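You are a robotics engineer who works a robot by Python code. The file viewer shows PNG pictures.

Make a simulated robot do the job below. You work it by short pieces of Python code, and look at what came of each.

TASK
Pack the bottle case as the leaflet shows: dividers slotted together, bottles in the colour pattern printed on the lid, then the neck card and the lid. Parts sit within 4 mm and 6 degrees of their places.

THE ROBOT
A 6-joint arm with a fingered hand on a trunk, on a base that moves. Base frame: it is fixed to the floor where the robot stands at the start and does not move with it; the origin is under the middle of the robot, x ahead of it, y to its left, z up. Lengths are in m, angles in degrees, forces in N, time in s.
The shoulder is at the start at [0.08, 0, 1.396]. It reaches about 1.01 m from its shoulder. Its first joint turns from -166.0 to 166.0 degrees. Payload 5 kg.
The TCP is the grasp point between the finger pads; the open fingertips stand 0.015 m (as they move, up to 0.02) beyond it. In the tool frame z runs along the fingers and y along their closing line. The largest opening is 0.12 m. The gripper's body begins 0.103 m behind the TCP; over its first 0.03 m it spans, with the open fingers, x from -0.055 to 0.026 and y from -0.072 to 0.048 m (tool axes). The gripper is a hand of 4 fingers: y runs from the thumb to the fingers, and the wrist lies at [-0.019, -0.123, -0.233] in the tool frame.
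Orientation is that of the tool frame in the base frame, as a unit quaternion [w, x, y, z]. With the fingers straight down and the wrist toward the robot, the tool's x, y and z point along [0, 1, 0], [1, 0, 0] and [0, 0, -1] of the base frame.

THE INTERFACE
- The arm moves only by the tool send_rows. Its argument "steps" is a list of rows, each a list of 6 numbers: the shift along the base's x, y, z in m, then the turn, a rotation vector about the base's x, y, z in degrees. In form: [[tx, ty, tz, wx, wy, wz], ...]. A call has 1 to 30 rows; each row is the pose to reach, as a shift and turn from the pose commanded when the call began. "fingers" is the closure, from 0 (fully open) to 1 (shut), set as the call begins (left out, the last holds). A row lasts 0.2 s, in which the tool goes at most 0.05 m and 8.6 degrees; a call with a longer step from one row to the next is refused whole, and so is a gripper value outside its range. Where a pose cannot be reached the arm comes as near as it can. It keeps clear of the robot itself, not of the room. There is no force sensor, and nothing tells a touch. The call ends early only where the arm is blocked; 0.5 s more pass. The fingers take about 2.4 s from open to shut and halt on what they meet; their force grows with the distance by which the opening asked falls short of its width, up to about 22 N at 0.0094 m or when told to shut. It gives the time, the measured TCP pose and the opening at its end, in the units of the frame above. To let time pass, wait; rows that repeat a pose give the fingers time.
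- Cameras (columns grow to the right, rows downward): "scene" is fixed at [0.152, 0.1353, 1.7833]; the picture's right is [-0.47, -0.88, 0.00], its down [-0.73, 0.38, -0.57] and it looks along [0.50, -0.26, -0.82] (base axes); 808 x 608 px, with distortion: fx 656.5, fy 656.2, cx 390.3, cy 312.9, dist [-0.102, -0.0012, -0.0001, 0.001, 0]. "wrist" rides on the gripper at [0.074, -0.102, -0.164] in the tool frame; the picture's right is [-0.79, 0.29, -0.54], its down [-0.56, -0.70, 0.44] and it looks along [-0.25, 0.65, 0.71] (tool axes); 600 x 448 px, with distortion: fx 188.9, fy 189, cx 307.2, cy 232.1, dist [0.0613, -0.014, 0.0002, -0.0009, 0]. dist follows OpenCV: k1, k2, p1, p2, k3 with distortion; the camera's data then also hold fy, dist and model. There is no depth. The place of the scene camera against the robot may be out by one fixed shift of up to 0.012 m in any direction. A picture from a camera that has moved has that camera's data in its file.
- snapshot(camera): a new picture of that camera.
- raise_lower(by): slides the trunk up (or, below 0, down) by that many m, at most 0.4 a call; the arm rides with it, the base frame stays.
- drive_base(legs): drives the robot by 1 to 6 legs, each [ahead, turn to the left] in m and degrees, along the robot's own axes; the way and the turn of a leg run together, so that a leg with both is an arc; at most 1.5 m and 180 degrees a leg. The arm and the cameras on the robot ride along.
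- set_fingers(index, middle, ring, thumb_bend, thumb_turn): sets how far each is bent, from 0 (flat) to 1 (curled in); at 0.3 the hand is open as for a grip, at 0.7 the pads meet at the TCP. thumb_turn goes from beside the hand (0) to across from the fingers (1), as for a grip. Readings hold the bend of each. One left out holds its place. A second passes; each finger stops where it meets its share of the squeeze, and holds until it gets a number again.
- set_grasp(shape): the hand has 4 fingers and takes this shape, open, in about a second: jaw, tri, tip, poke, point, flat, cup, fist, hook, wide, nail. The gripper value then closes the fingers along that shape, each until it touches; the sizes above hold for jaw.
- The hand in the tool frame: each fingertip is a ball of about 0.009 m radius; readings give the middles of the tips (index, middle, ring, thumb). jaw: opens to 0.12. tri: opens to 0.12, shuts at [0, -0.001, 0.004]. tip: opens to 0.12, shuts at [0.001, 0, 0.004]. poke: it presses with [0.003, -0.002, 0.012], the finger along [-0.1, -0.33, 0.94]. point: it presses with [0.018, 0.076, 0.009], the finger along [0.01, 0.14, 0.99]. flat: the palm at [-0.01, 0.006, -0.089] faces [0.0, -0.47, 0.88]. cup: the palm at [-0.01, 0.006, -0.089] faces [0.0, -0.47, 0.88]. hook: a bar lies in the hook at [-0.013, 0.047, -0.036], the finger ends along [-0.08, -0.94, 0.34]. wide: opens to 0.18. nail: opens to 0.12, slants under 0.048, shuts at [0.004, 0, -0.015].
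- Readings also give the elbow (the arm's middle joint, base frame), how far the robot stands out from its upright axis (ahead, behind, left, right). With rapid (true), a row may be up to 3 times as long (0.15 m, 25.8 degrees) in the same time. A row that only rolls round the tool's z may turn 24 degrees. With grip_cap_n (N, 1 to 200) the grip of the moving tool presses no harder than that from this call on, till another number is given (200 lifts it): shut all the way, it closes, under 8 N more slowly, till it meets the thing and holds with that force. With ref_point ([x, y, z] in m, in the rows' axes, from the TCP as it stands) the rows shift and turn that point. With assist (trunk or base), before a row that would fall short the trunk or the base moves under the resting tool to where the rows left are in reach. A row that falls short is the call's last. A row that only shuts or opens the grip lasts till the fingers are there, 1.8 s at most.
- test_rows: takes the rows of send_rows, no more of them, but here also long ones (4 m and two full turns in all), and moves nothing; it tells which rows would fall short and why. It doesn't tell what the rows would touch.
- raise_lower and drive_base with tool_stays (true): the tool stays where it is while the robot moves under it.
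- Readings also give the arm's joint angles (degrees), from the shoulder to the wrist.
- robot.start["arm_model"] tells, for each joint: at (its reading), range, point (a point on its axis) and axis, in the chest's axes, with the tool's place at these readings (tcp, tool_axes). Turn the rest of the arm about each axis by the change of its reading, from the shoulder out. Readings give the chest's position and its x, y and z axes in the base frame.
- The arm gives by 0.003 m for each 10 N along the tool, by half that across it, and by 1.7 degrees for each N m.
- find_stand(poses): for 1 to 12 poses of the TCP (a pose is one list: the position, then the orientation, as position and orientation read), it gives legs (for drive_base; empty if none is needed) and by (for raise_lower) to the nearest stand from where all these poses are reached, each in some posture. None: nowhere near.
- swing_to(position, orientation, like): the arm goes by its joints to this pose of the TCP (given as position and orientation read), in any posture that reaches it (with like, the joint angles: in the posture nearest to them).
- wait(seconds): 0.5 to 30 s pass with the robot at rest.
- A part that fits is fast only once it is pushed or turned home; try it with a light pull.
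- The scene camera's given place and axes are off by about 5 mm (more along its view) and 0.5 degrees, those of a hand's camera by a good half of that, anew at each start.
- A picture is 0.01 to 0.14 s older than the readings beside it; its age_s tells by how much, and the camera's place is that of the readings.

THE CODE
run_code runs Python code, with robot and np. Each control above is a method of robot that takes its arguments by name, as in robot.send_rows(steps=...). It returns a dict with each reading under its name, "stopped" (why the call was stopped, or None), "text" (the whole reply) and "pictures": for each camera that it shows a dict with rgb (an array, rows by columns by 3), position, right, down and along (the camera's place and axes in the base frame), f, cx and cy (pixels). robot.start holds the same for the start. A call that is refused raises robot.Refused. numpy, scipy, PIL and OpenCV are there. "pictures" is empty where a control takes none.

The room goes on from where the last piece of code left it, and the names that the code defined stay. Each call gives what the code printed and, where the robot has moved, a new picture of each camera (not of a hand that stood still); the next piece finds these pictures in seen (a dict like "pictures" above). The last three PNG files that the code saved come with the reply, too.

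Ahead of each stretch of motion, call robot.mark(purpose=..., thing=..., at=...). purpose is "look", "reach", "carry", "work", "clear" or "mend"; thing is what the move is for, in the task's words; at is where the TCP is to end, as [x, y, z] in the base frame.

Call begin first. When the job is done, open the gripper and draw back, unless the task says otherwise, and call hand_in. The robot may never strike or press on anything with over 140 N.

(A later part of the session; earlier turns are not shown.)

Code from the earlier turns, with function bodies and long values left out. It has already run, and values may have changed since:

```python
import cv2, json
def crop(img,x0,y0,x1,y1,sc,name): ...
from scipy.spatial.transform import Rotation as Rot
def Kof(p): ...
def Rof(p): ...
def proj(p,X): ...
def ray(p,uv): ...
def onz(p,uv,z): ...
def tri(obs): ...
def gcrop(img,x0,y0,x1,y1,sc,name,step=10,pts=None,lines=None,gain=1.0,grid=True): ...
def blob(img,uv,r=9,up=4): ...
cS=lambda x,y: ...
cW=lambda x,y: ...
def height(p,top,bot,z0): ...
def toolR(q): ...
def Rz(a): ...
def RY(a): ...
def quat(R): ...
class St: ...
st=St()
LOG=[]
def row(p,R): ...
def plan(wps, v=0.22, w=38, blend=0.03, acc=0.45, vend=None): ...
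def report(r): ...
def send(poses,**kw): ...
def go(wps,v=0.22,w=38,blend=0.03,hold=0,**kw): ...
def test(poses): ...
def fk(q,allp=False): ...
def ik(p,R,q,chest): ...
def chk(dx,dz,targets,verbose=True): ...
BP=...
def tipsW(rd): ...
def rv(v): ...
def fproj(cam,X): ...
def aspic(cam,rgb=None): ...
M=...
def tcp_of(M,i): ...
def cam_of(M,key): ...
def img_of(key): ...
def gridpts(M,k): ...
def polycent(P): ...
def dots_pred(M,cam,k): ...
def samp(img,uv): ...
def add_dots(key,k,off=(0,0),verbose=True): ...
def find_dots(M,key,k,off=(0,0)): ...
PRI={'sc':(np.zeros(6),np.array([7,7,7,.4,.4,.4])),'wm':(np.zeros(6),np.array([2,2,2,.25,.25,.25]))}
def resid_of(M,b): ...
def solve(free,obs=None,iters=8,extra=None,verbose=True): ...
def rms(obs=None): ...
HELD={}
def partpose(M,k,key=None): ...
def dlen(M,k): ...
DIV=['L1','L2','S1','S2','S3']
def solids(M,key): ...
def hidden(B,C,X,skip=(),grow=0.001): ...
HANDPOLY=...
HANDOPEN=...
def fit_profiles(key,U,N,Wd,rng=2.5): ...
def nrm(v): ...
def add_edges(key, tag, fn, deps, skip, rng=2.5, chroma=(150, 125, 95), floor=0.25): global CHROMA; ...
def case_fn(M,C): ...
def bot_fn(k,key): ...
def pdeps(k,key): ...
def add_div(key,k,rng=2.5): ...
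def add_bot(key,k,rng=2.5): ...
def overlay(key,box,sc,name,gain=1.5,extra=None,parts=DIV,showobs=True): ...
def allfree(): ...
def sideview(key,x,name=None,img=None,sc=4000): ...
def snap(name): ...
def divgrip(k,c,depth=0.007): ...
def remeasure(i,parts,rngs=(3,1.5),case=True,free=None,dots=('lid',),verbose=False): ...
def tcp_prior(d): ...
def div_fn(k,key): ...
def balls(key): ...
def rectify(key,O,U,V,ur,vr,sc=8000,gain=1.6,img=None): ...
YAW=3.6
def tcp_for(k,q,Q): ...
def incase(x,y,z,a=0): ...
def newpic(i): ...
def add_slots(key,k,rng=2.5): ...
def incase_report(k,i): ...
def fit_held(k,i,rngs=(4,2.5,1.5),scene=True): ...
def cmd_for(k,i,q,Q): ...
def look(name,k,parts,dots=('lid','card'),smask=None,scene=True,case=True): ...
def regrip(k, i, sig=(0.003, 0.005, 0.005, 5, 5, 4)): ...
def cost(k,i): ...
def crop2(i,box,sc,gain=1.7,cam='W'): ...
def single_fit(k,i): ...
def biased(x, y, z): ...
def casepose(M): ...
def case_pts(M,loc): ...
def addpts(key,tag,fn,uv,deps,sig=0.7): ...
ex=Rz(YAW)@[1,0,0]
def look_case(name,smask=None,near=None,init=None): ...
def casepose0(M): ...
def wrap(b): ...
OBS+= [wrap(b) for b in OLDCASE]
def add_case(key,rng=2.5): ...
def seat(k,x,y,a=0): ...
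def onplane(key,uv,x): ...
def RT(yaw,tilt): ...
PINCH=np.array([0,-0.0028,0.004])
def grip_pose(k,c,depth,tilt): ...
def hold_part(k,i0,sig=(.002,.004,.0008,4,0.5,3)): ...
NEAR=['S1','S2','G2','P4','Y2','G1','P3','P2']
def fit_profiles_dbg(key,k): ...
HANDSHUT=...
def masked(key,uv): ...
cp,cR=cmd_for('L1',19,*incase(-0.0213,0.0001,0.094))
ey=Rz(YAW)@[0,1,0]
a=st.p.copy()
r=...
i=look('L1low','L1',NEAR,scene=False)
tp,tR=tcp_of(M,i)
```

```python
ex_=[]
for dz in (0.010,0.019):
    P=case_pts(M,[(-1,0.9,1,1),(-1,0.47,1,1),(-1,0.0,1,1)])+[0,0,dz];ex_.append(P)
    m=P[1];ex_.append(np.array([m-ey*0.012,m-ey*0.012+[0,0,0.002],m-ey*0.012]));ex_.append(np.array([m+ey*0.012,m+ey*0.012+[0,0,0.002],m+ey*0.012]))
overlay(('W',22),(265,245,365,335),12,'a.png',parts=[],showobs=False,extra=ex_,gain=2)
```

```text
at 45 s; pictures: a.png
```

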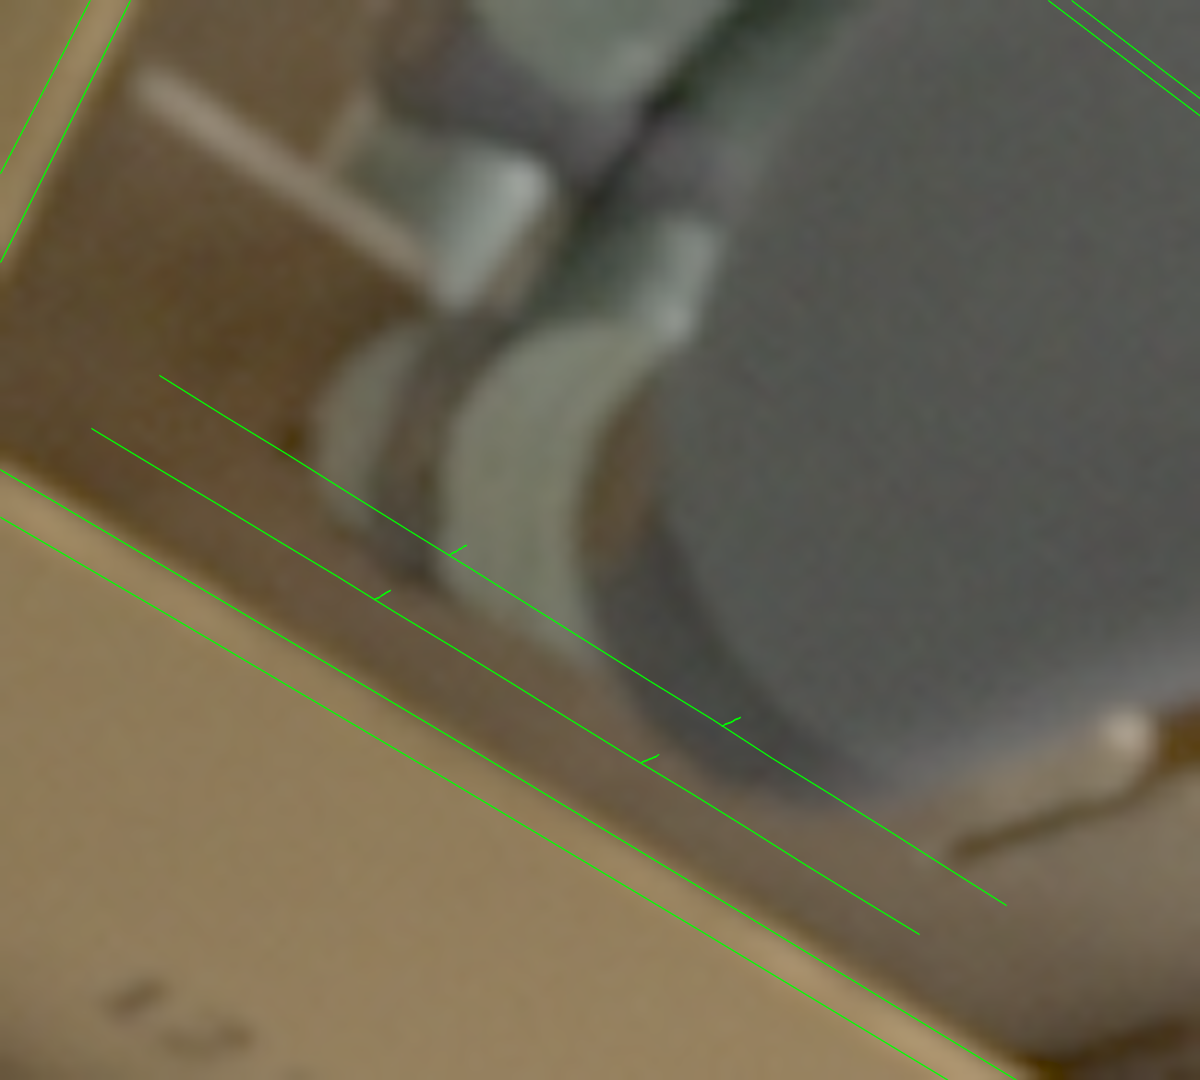

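```python
r=go([(st.p+ex*0.0004-[0,0,0.010],st.R)],v=0.025)
robot.mark(purpose="clear",thing="long divider",at=list(st.p+[0,0,0.06]))
r=robot.set_fingers(index=0.64,middle=0.64);report(r);print(r['fingertips'])
HELD['L1'][1]=22
OBS[:]=[b for b in OBS if not b['tag'].startswith('L1')]
seat('L1',-0.021,0)
i=look('L1rel',None,NEAR)
overlay(('W',i),(180,170,420,400),6,'a.png',parts=['L1','L2'],showobs=False)
```

```text
t 46.3 stop None pos [ 0.6221 -0.062   0.8495] err mm [-0.8  1.   0.4] rot err [0.18 0.31 0.02] open 0.0024 chest [0.0841, -0.0002, 1.4464]
t 47.6 stop None pos [ 0.6222 -0.0622  0.8494] err mm [-0.7  0.8  0.3] rot err [0.02 0.3  0.  ] open 0.014 chest [0.0842, -0.0001, 1.4464]
[[0.0124, 0.0167, 0.0034], [-0.009, 0.0166, 0.0041], [-0.0325, -0.0059, -0.0782], [0.0011, -0.0087, 0.002]]
snap 23 L1rel open 0.014 tips [[0.0124, 0.0167, 0.0034], [-0.009, 0.0166, 0.0041], [-0.0325, -0.0059, -0.0782], [0.0011, -0.0087, 0.002]] old
actual-cmd mm [-1.3  0.3  0.7] [ 0.11  0.23 -0.01]
at 48 s; pictures: scene, wrist, a.png
```

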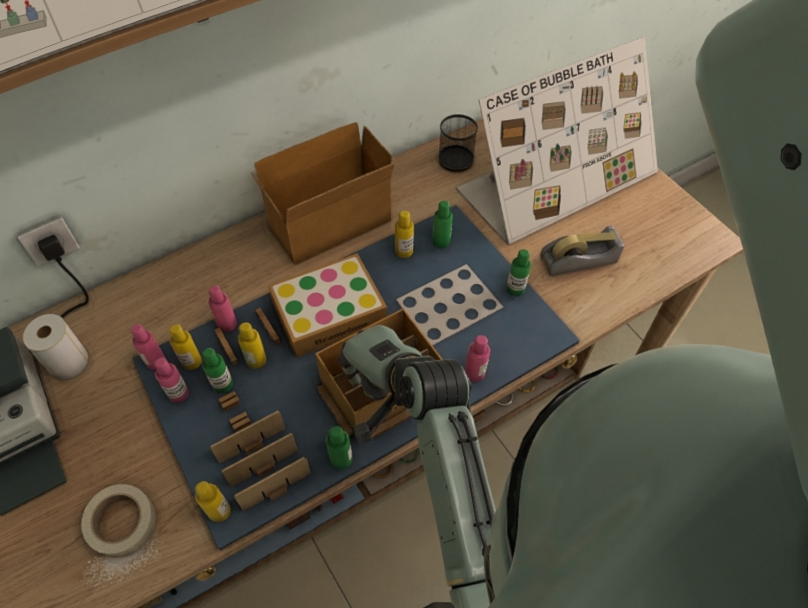

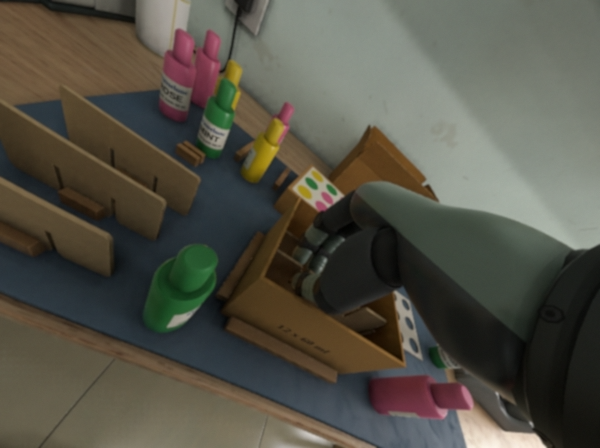

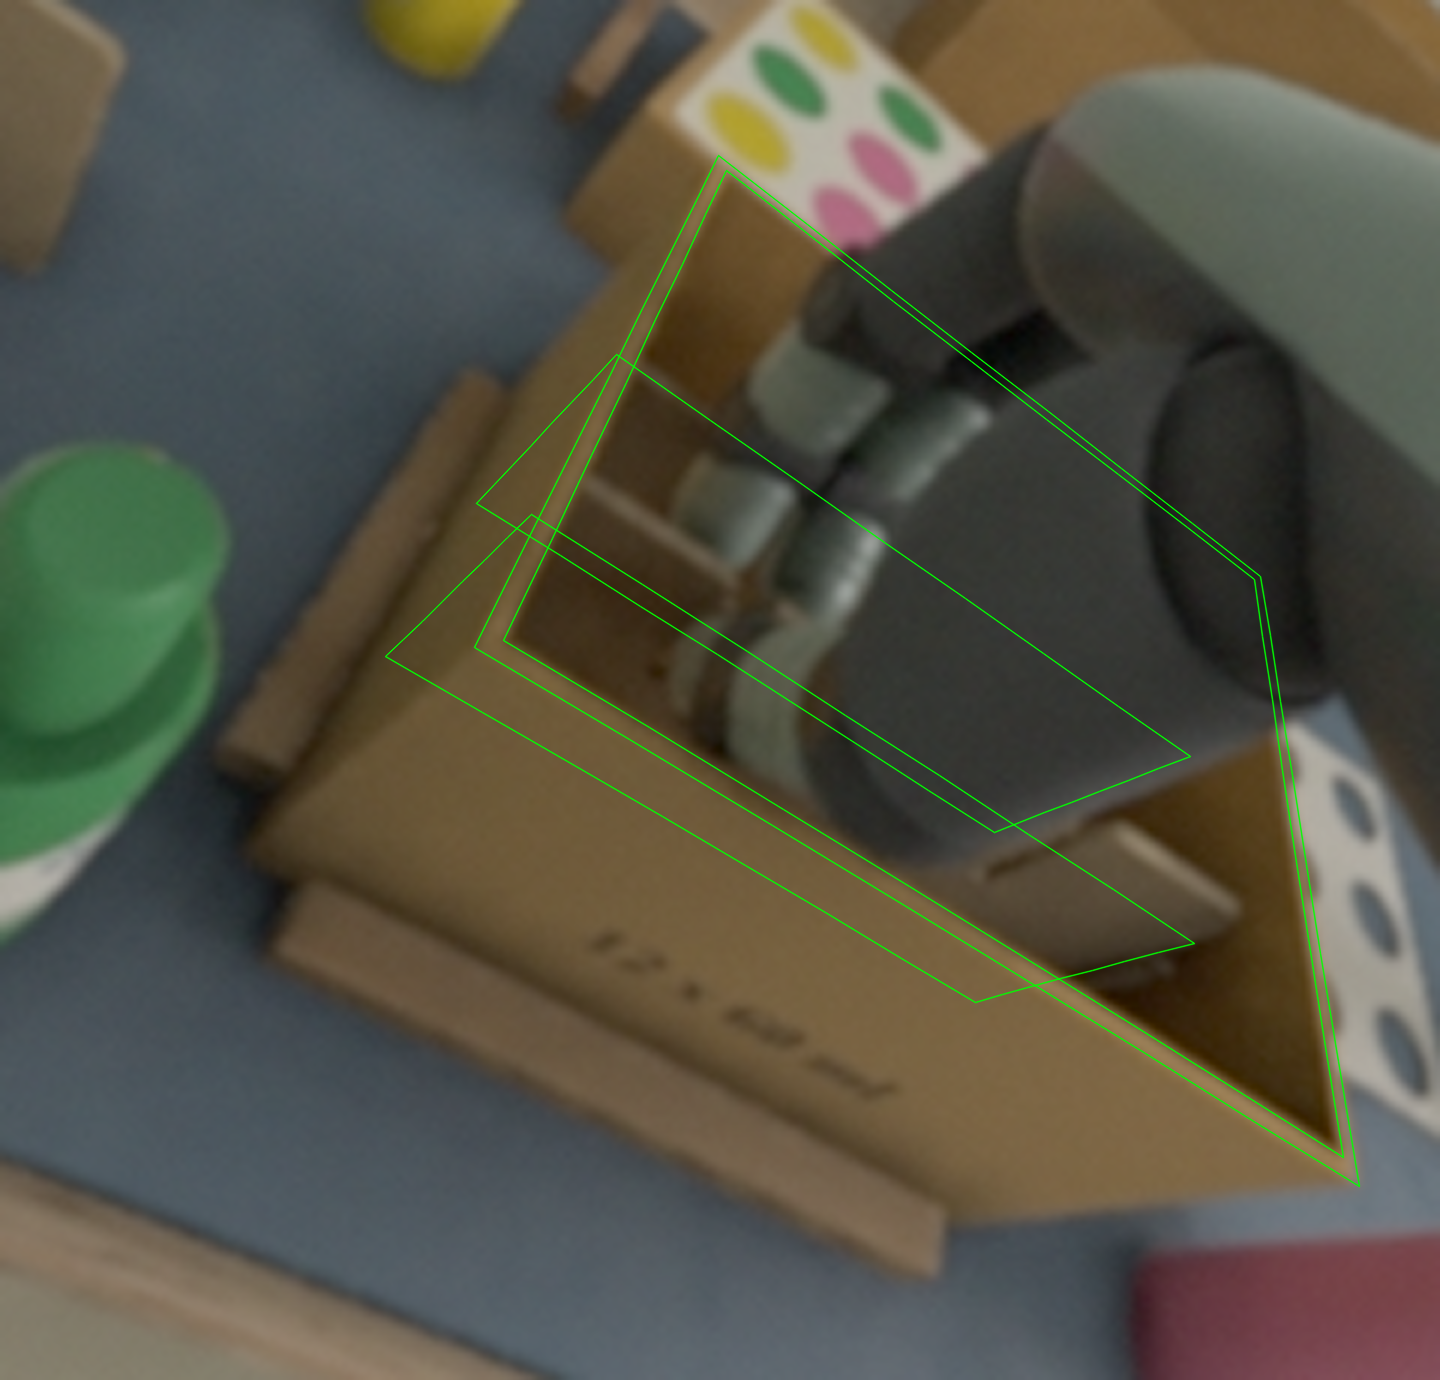

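```python
a=st.p.copy()
go([(a-ex*0.002+[0,0,0.003],st.R,0.02),(a-ex*0.002+[0,0,0.022],st.R,0.05)],blend=0.001)
i=look('L1rel2',None,NEAR)
overlay(('W',i),(180,170,420,400),6,'a.png',parts=['L1','L2'],showobs=False)
```

```text
t 48.9 stop None pos [ 0.6204 -0.0634  0.8703] err mm [-0.5 -0.2 -0.8] rot err [-0.06  0.22 -0.  ] open 0.0125 chest [0.0841, -0.0001, 1.4464]
snap 24 L1rel2 open 0.0125 tips [[0.008, 0.0177, 0.0045], [-0.0139, 0.0172, 0.0047], [-0.0325, -0.0059, -0.0782], [0.0011, -0.0087, 0.002]] old
actual-cmd mm [-1.3  0.1 -0.1] [ 0.08  0.19 -0.02]
at 49 s; pictures: scene, wrist, a.png
```

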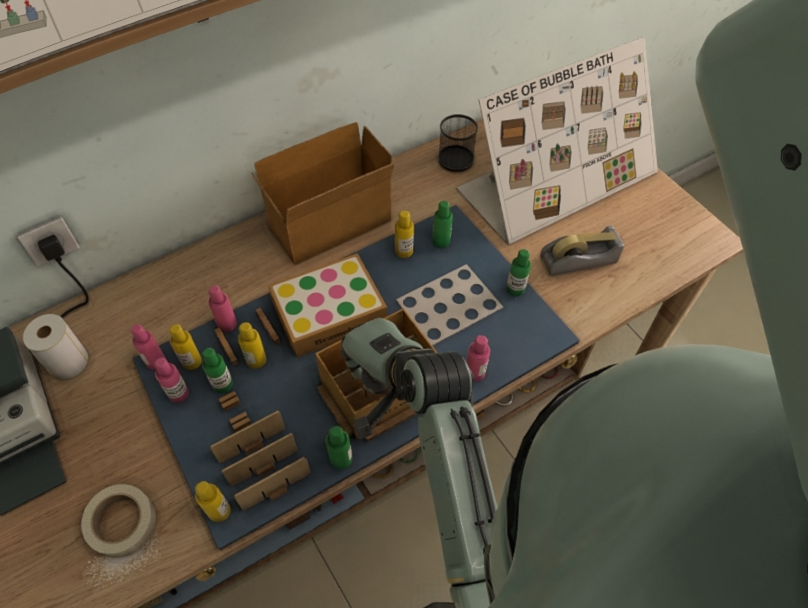

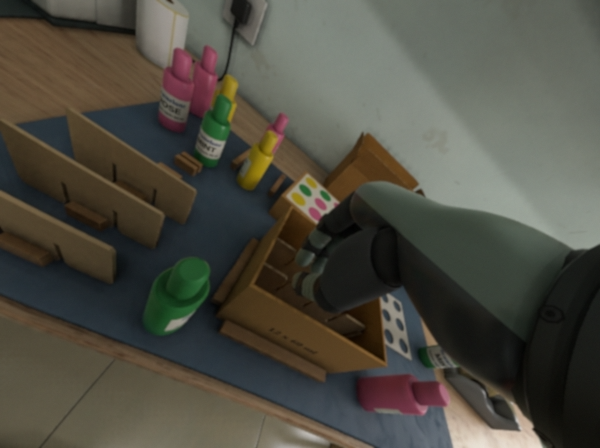

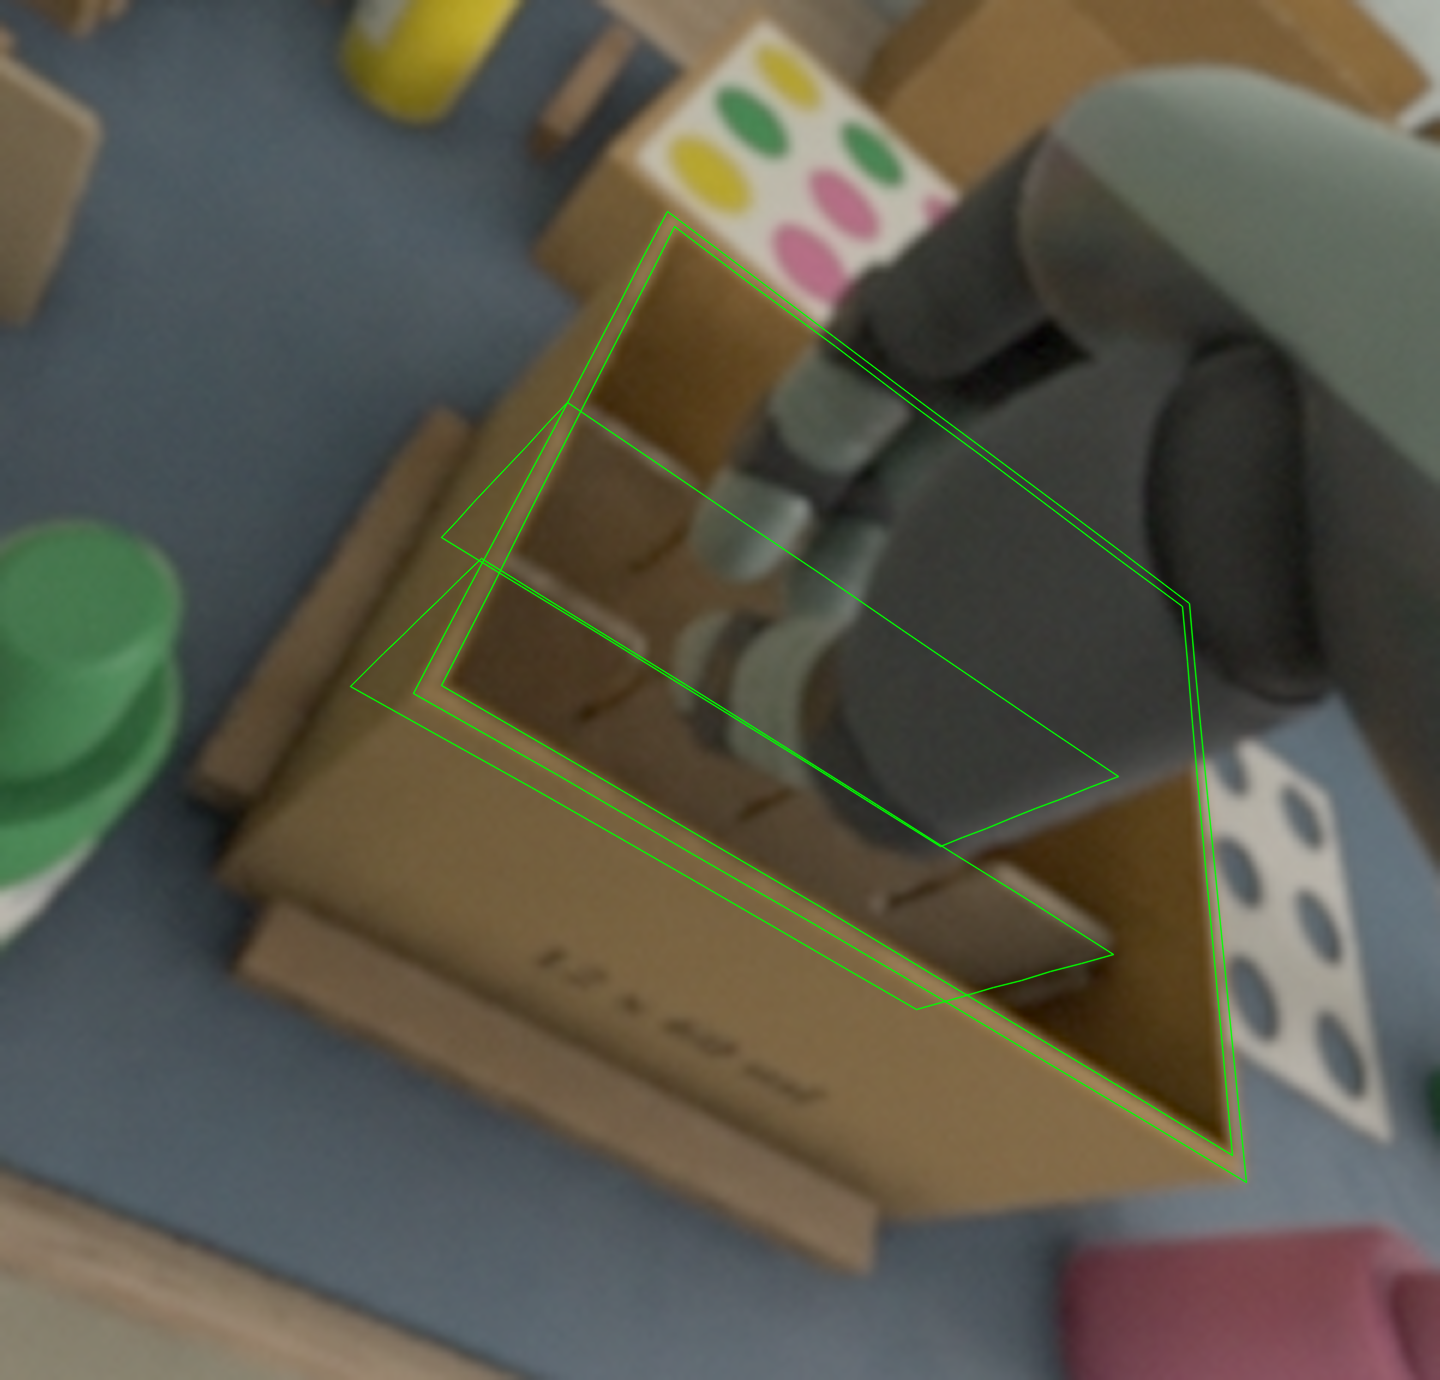

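```python
for y in (-0.042,0,0.042):
    q,Q=incase(0,y,0);print(y,end=' ')
    test([((0.64,0.12,0.955),RT(3.6,-7)),((0.64,0.03,0.955),RT(-45,-7)),((q[0],q[1],0.955),RT(-86.4,-7)),((q[0],q[1],0.935),RT(-86.4,-7)),((q[0],q[1],0.85),RT(-86.4,-7))])
g,gR=grip_pose('S1',0.0,0.007,-7);print(g)
robot.mark(purpose="reach",thing="short divider",at=list(g))
a=st.p.copy()
go([(a+[0,0,0.035],st.R,0.12),((g[0]-0.003,g[1]-0.02,0.905),gR),(g+[0,0,0.028],gR,0.1)],blend=0.025)
r=send([(st.p,st.R)],fingers=0.87) if False else None
i=look('overS1',None,['S1','S2','S3','P2','Y1','P1','Y3','G1'],dots=())
for rng in (2,1.5):
    add_case(('S',i),rng)
    for k in ('L1','L2'): add_div(('S',i),k,rng);add_slots(('S',i),k,rng)
    solve(['cx','L1','L2'],verbose=False)
print(M['cx']);incase_report('L1',i);incase_report('L2',i)
overlay(('S',i),(305,295,455,445),7,'b.png',parts=['L1','L2'],showobs=False)
```

```text
-0.042 every row is in reach
fingertips at the last pose, as now bent (base frame): [[0.655, -0.161, 0.847], [0.633, -0.162, 0.847], [0.612, -0.13, 0.926], [0.646, -0.134, 0.847]]
0 every row is in reach
fingertips at the last pose, as now bent (base frame): [[0.652, -0.119, 0.847], [0.63, -0.12, 0.847], [0.609, -0.088, 0.926], [0.644, -0.092, 0.847]]
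0.042 every row is in reach
fingertips at the last pose, as now bent (base frame): [[0.65, -0.077, 0.847], [0.628, -0.078, 0.847], [0.607, -0.046, 0.926], [0.641, -0.05, 0.847]]
[0.6476 0.1409 0.8362]
t 51.3 stop None pos [0.6479 0.1417 0.8613] err mm [ 0.3  0.8 -2.9] rot err [-0.03  0.02 -0.28] open 0.0124 chest [0.0843, -0.0001, 1.4465]
snap 25 overS1 open 0.0124 tips [[0.008, 0.0177, 0.0045], [-0.0139, 0.0172, 0.0047], [-0.0325, -0.0059, -0.0782], [0.0011, -0.0087, 0.002]] old
actual-cmd mm [-0.3  0.3 -2.1] [ 0.1  -0.18 -0.18]
[ 0.722  -0.7095 -0.      0.     -0.      0.0224]
L1 in case frame: bottom centre mm [-21.2  -0.8   5.2]
  bottom ends [-21.2  80.9   5.6] [-21.2 -82.4   4.7] top ends [-21.3  80.5  69.7] [-21.3 -82.7  68.8]
L2 in case frame: bottom centre mm [21.  -0.5  5.9]
  bottom ends [21.2 81.2  5.6] [ 20.9 -82.1   6.2] top ends [20.8 81.4 69.7] [ 20.5 -81.9  70.3]
at 51 s; pictures: scene, wrist, b.png
```

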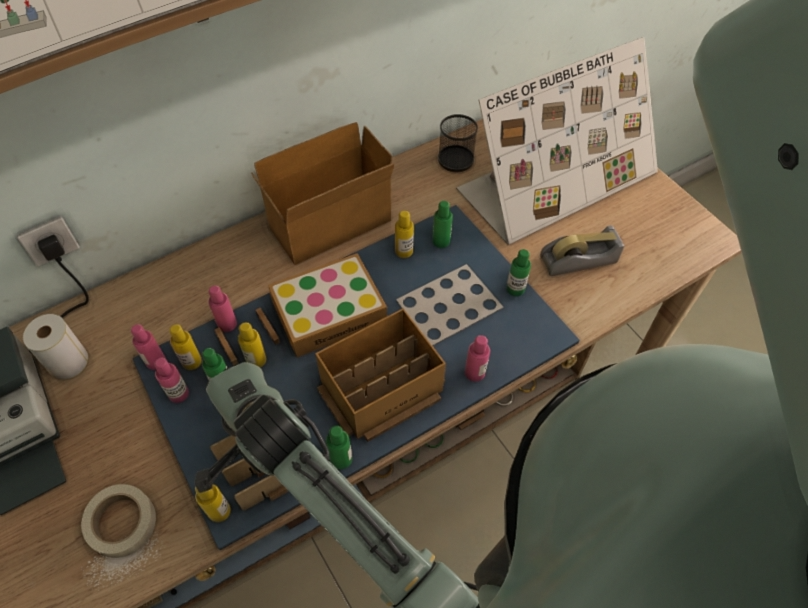

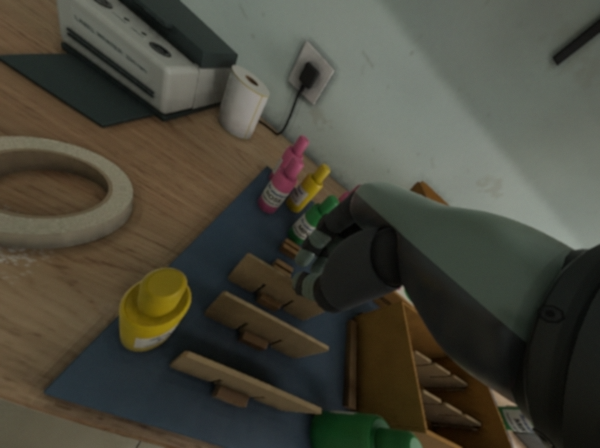

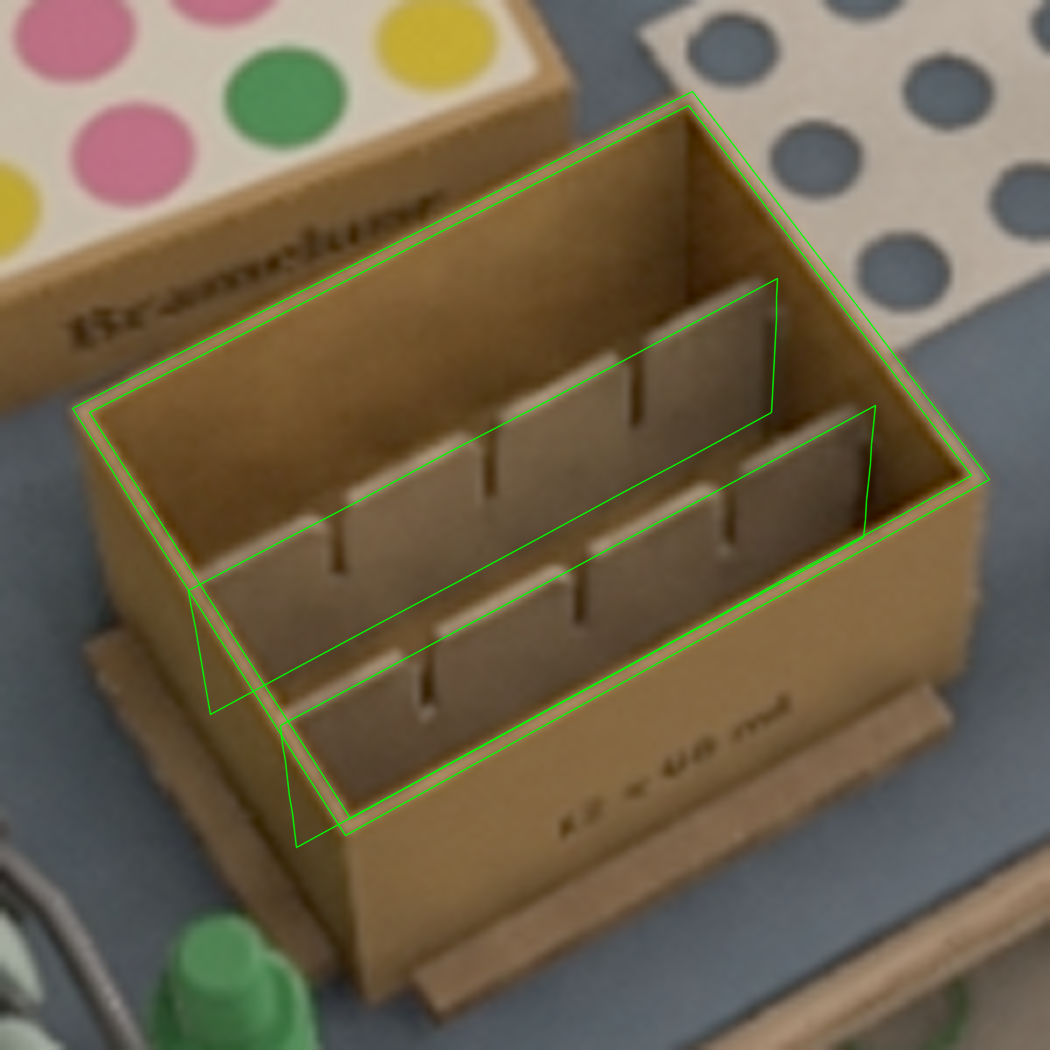

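```python
def pick_div(k,i,g,gR,near,f=None):
    p,R=tcp_of(M,i);off=st.p-p
    kw={} if f is None else dict(fingers=f)
    go([(g+off*[1,1,0.5],gR)],v=0.035 if f else 0.06,**kw)
    r=send([(st.p,st.R)],fingers=1.0)
    j=look('grip'+k,None,near,dots=())
    p,R=tcp_of(M,j);print(k,'in tool',(partpose(M,k)[0]-p)@R)
    single_fit(k,j)
    return j
i=pick_div('S1',25,g,gR,['S2','S3','P2','Y1','P1','Y3','G1'],f=0.87)
overlay(('W',i),(200,200,380,370),6,'a.png',parts=['S1'],showobs=False)
```

```text
t 52.8 stop None pos [0.6468 0.1421 0.8386] err mm [-1.1  1.5  1.3] rot err [ 0.05 -0.06 -0.28] open 0.0166 chest [0.0842, -0.0001, 1.4464]
t 54.1 stop None pos [0.6469 0.1422 0.8386] err mm [-1.   1.6  1.3] rot err [ 0.05 -0.06 -0.28] open 0.0001 chest [0.0843, -0.0, 1.4464]
snap 26 gripS1 open 0.0001 tips [[0.0111, 0.0081, 0.0036], [-0.0112, 0.0072, 0.0048], [-0.0325, -0.008, -0.0677], [-0.0005, -0.0102, 0.0031]] old
actual-cmd mm [-0.4  1.  -0.1] [ 0.15 -0.16 -0.2 ]
S1 in tool [-0.0009 -0.0101  0.0617]
S1 26 dx dy yaw dz lean pitch [-1.31  0.79 -1.39  1.55 -0.93  1.17] [0.89 0.66 0.56 1.58 0.59 0.89] [22, 4]
at 54 s; pictures: scene, wrist, a.png
```

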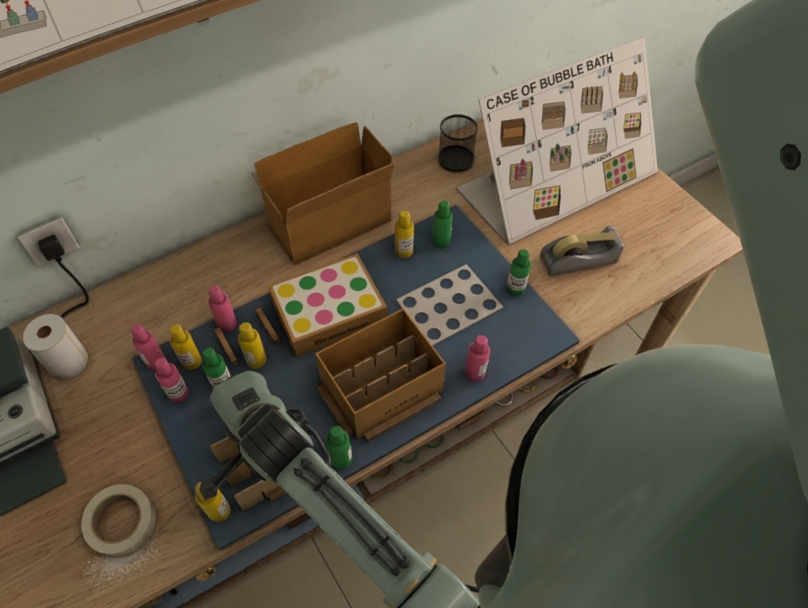

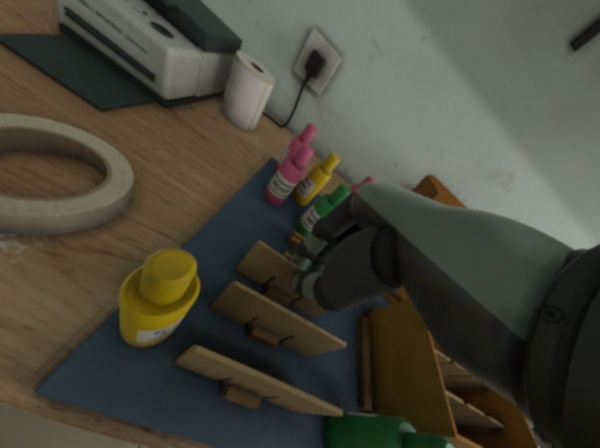

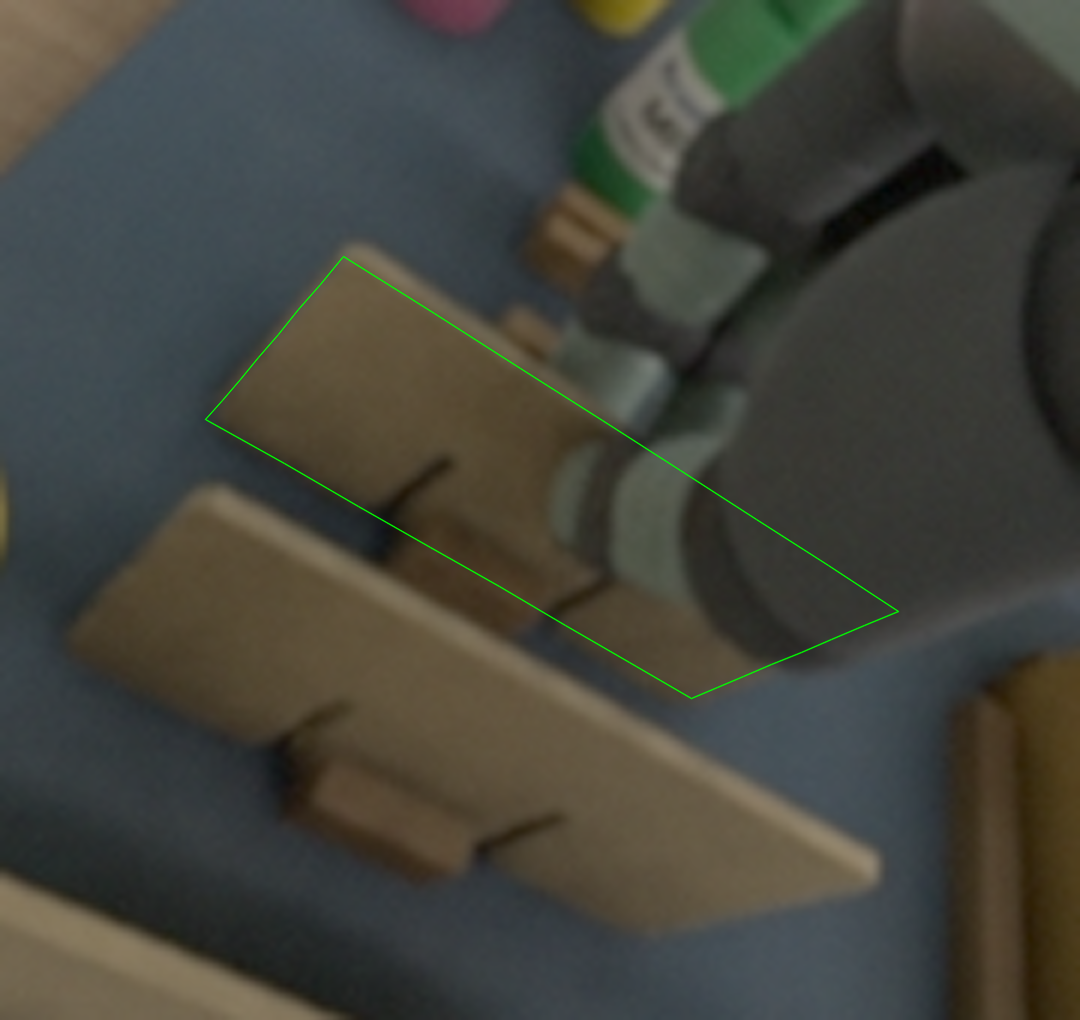

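```python
hold_part('S1',26)
tp,tR=tcp_for('S1',*incase(0,-0.042,0.092+0.008,-90));print(tp)
robot.mark(purpose="carry",thing="short divider",at=list(tp-[0,0,0.08]))
a=st.p.copy();R_a=st.R.copy()
go([(a+[0,0,0.03],R_a,0.07),(a+[0,0,0.078],R_a),((tp[0],0.06,tp[2]+0.016),Rz(-32)@R_a),((tp[0],tp[1],tp[2]+0.012),tR),(tp,tR,0.06)],blend=0.025)
i=snap('S1hover');newpic(i);PRI[('t',i)]=(np.zeros(6),np.array([3,3,3,.3,.3,.3]))
key=('W',i)
for rng in (6,3,1.5):
    add_case(key,rng)
    for kk in ('P4','G4','G2','Y4'): add_bot(key,kk,rng)
    add_dots(key,'card');add_dots(key,'lid')
    solve([('t',i)],iters=3,verbose=rng==1.5)
overlay(key,(100,100,500,448),3,'a.png',parts=['S1','L1','L2','P4','G4'])
overlay(('S',i),(305,275,455,445),7,'b.png',parts=['S1'],showobs=False)
```

```text
[ 0.6473 -0.1448  0.9373]
t 58.2 stop None pos [ 0.6468 -0.1447  0.9388] err mm [-0.5  0.1  1.5] rot err [-0.19 -0.22  0.11] open 0.0003 chest [0.0841, -0.0001, 1.4465]
snap 27 S1hover open 0.0003 tips [[0.0102, 0.0079, 0.0037], [-0.0099, 0.0064, 0.004], [-0.0329, -0.0049, -0.0764], [0.0005, -0.0089, 0.0035]] old
('W', 27) card [0, 1, 2, 3, 4, 5, 6, 7, 10] 1.05 [-1.8331  0.2794]
('W', 27) lid [2, 3, 6, 7, 9, 10, 11] 1.13 [-4.7365  1.224 ]
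('W', 27) card [0, 1, 2, 3, 4, 5, 6, 7, 10] 1.04 [-0.0342 -0.0241]
('W', 27) lid [3, 6, 7, 9, 10, 11] 1.09 [-0.0228  0.0973]
('W', 27) card [0, 1, 2, 3, 4, 5, 6, 7, 10] 1.04 [-0.0834 -0.0331]
('W', 27) lid [3, 6, 7, 9, 10, 11] 1.09 [0.0677 0.0369]
('t', 27) [-1.3582 -2.9133  0.6271  0.0069  0.1611 -0.098 ] +- [0.18   0.1225 0.2156 0.0436 0.072  0.0224]
at 58 s; pictures: scene, wrist, a.png, b.png
```

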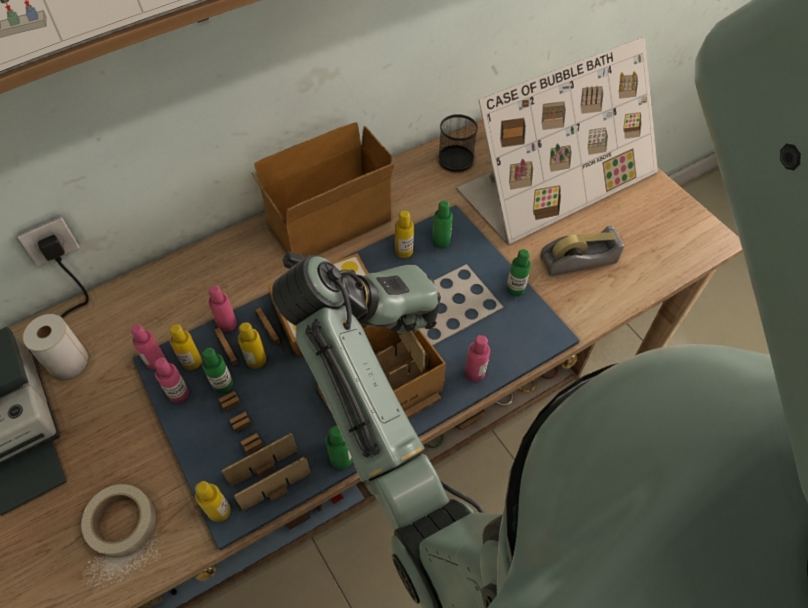

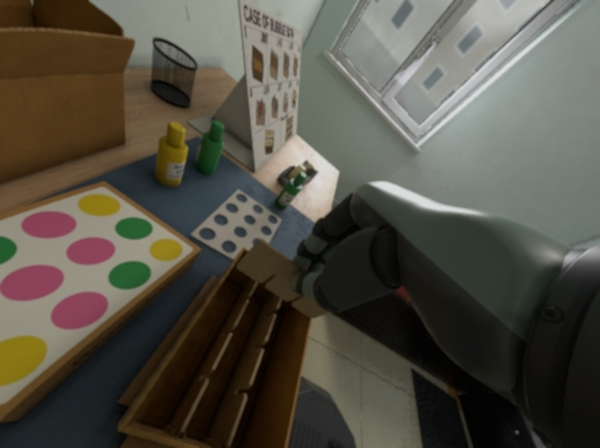

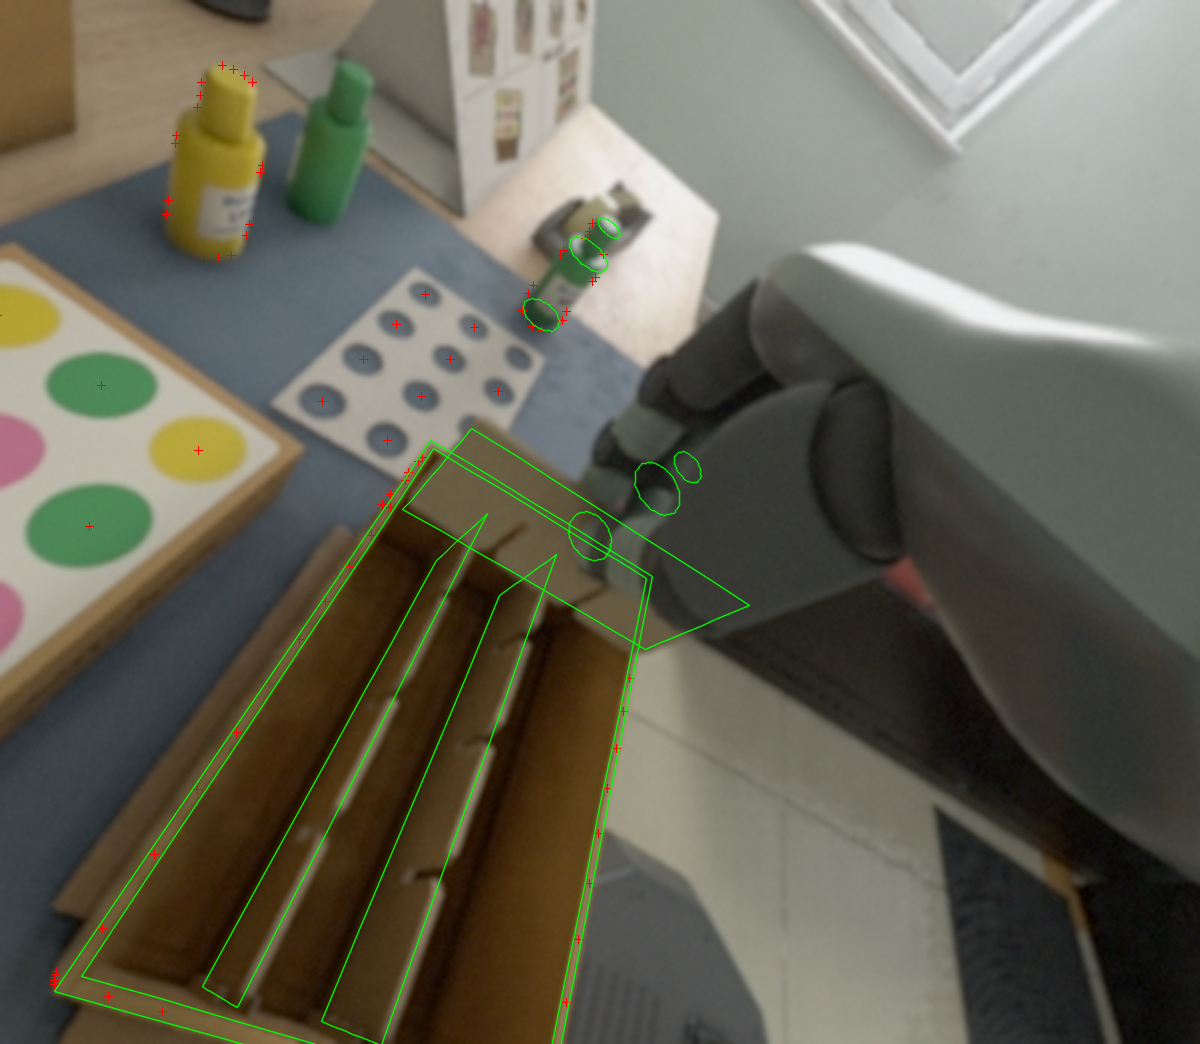

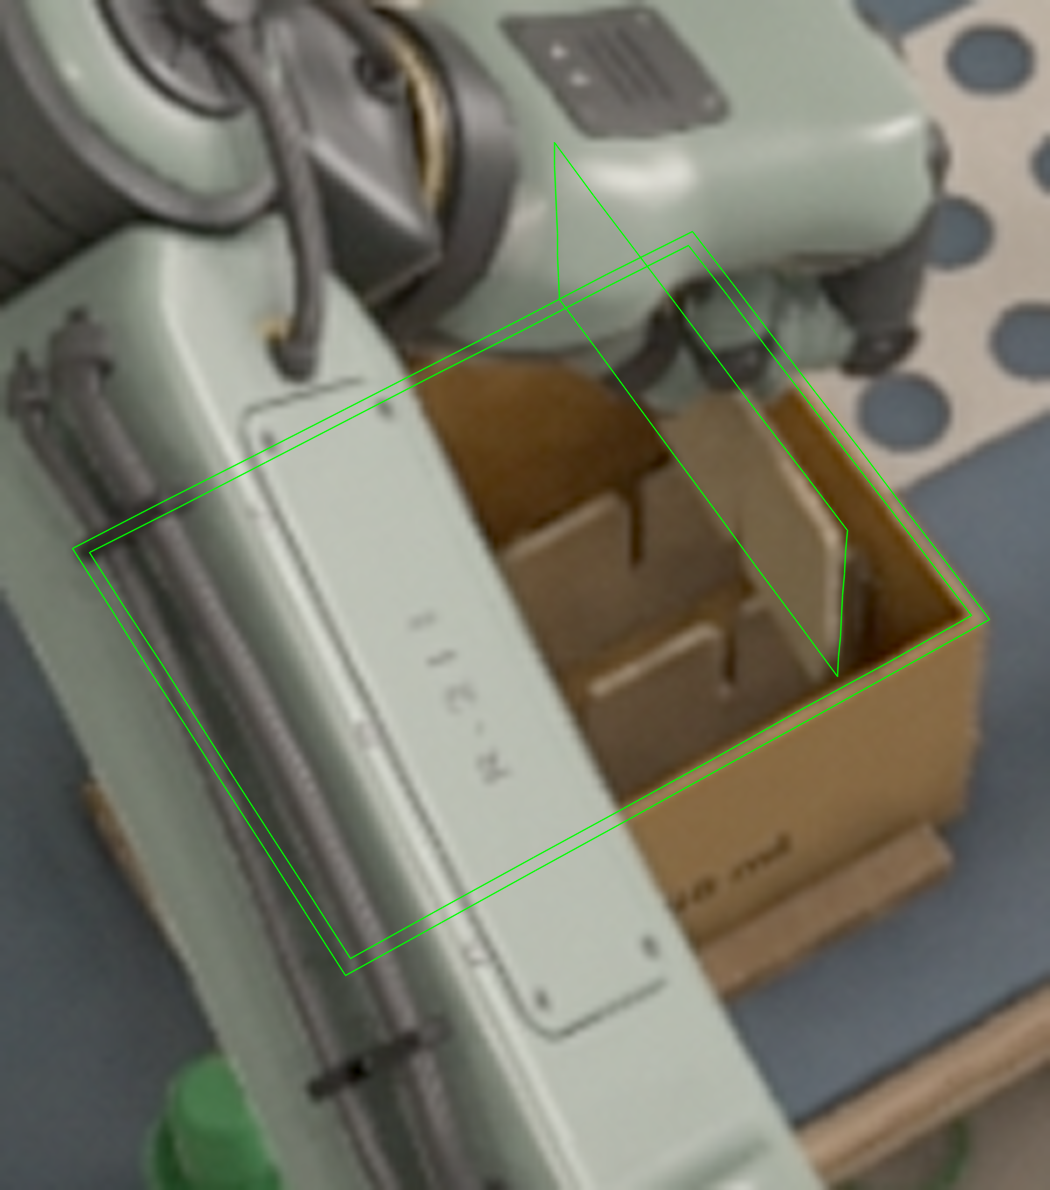

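```python
newpic(27);wm0=M['wm'].copy()
for k in ('L1','L2'): add_div(('W',27),k,2)
PRI['ddim']=(M['ddim'].copy(),np.array([.001,.001,.001,1e-5]))
def allfree(): return ['sc','wm','pitch','lid','card','zm','case','cx','cdim','ddim','bdim']+[k for k in DIV+list(BP)]+[('t',i) for i in range(len(LOG)) if any(b['key']==('W',i) for b in OBS)]
for k in ('L1','L2'): PRI[k]=(M[k].copy(),np.array([.005,.005,.5,.005,.4,1.]))
import time;t0=time.time()
C=solve(allfree(),iters=3,verbose=False);print(time.time()-t0)
for k in ['sc','wm','pitch','lid','card','zm','case','cx','cdim','ddim','bdim',('t',27),('t',26),('t',20)]: print(k,M[k])
incase_report('L1',27);incase_report('L2',27)
dw=(M['wm'][:3]-wm0[:3])*1e-3;print(dw)
PINCH=PINCH+dw;M['hS1'][:3]+=dw;PRI['hS1']=(M['hS1'].copy(),np.array([.002,.004,.001,4,0.7,3]))
LOG[27]['Smask']=[[(260,250),(442,250),(442,328),(420,331),(397,335),(365,327),(420,470),(300,470)]]
fit_held('S1',27)
overlay(('W',27),(200,210,370,380),7,'a.png',parts=['S1','L1','L2'])
overlay(('S',27),(375,305,455,395),12,'b.png',parts=['S1'])
```

```text
10.311849355697632
sc [ 4.4557 -4.6237  8.0391  0.2706  0.3579 -0.3915]
wm [ 0.8295  2.0262 -1.547  -0.0773 -0.1279  0.099 ]
pitch [0.042]
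lid [ 0.8323 -0.0847 -3.4291  0.8256]
card [ 0.7404 -0.2941  3.3574  0.7762]
zm [0.776]
case [ 0.6457 -0.0992  3.6462]
cx [ 0.4796 -0.4679  0.      0.      0.     -0.0305]
cdim [0.1289 0.1712 0.0924 0.003 ]
ddim [0.1633 0.1214 0.0647 0.003 ]
bdim [0.018  0.0103 0.077  0.1065]
('t', 27) [-0.11   -0.0865 -0.1583  0.003   0.0876 -0.0774]
('t', 26) [ 0.708  -0.0526 -0.5223  0.0375 -0.0649  0.1029]
('t', 20) [-0.0679  0.0571  0.3901  0.0278  0.0446 -0.0207]
L1 in case frame: bottom centre mm [-22.   -1.3   4.8]
  bottom ends [-21.8  80.4   4.8] [-22.2 -82.9   4.9] top ends [-21.   80.4  69.4] [-21.3 -82.8  69.5]
L2 in case frame: bottom centre mm [20.5 -0.8  7.3]
  bottom ends [21.1 80.8  6.2] [ 20.  -82.4   8.5] top ends [20.4 81.8 70.8] [ 19.3 -81.5  73.2]
[ 0.0005  0.002  -0.0019]
hS1 [ 0.0011 -0.0085  0.0613  0.9177  0.6846  3.7448] +- [0.0003 0.0002 0.0006 0.243  0.4483 0.2644]
('t', 27) [-0.0886 -0.1221 -0.1154  0.0099  0.0969 -0.0697] +- [0.1326 0.1027 0.15   0.0366 0.0509 0.0195]
('W', 27) S1 24 mean 0.13 rms 0.25
('W', 27) S1slots 6 mean -0.05 rms 0.21
('S', 27) S1 20 mean -0.20 rms 0.31
S1 in case frame: bottom centre mm [ -0.9 -45.7 100.1]
  bottom ends [ 59.7 -49.5 101.4] [-61.4 -41.8  98.7] top ends [ 58.2 -50.3 166.1] [-62.9 -42.7 163.3]
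at 58 s; pictures: a.png, b.png
```

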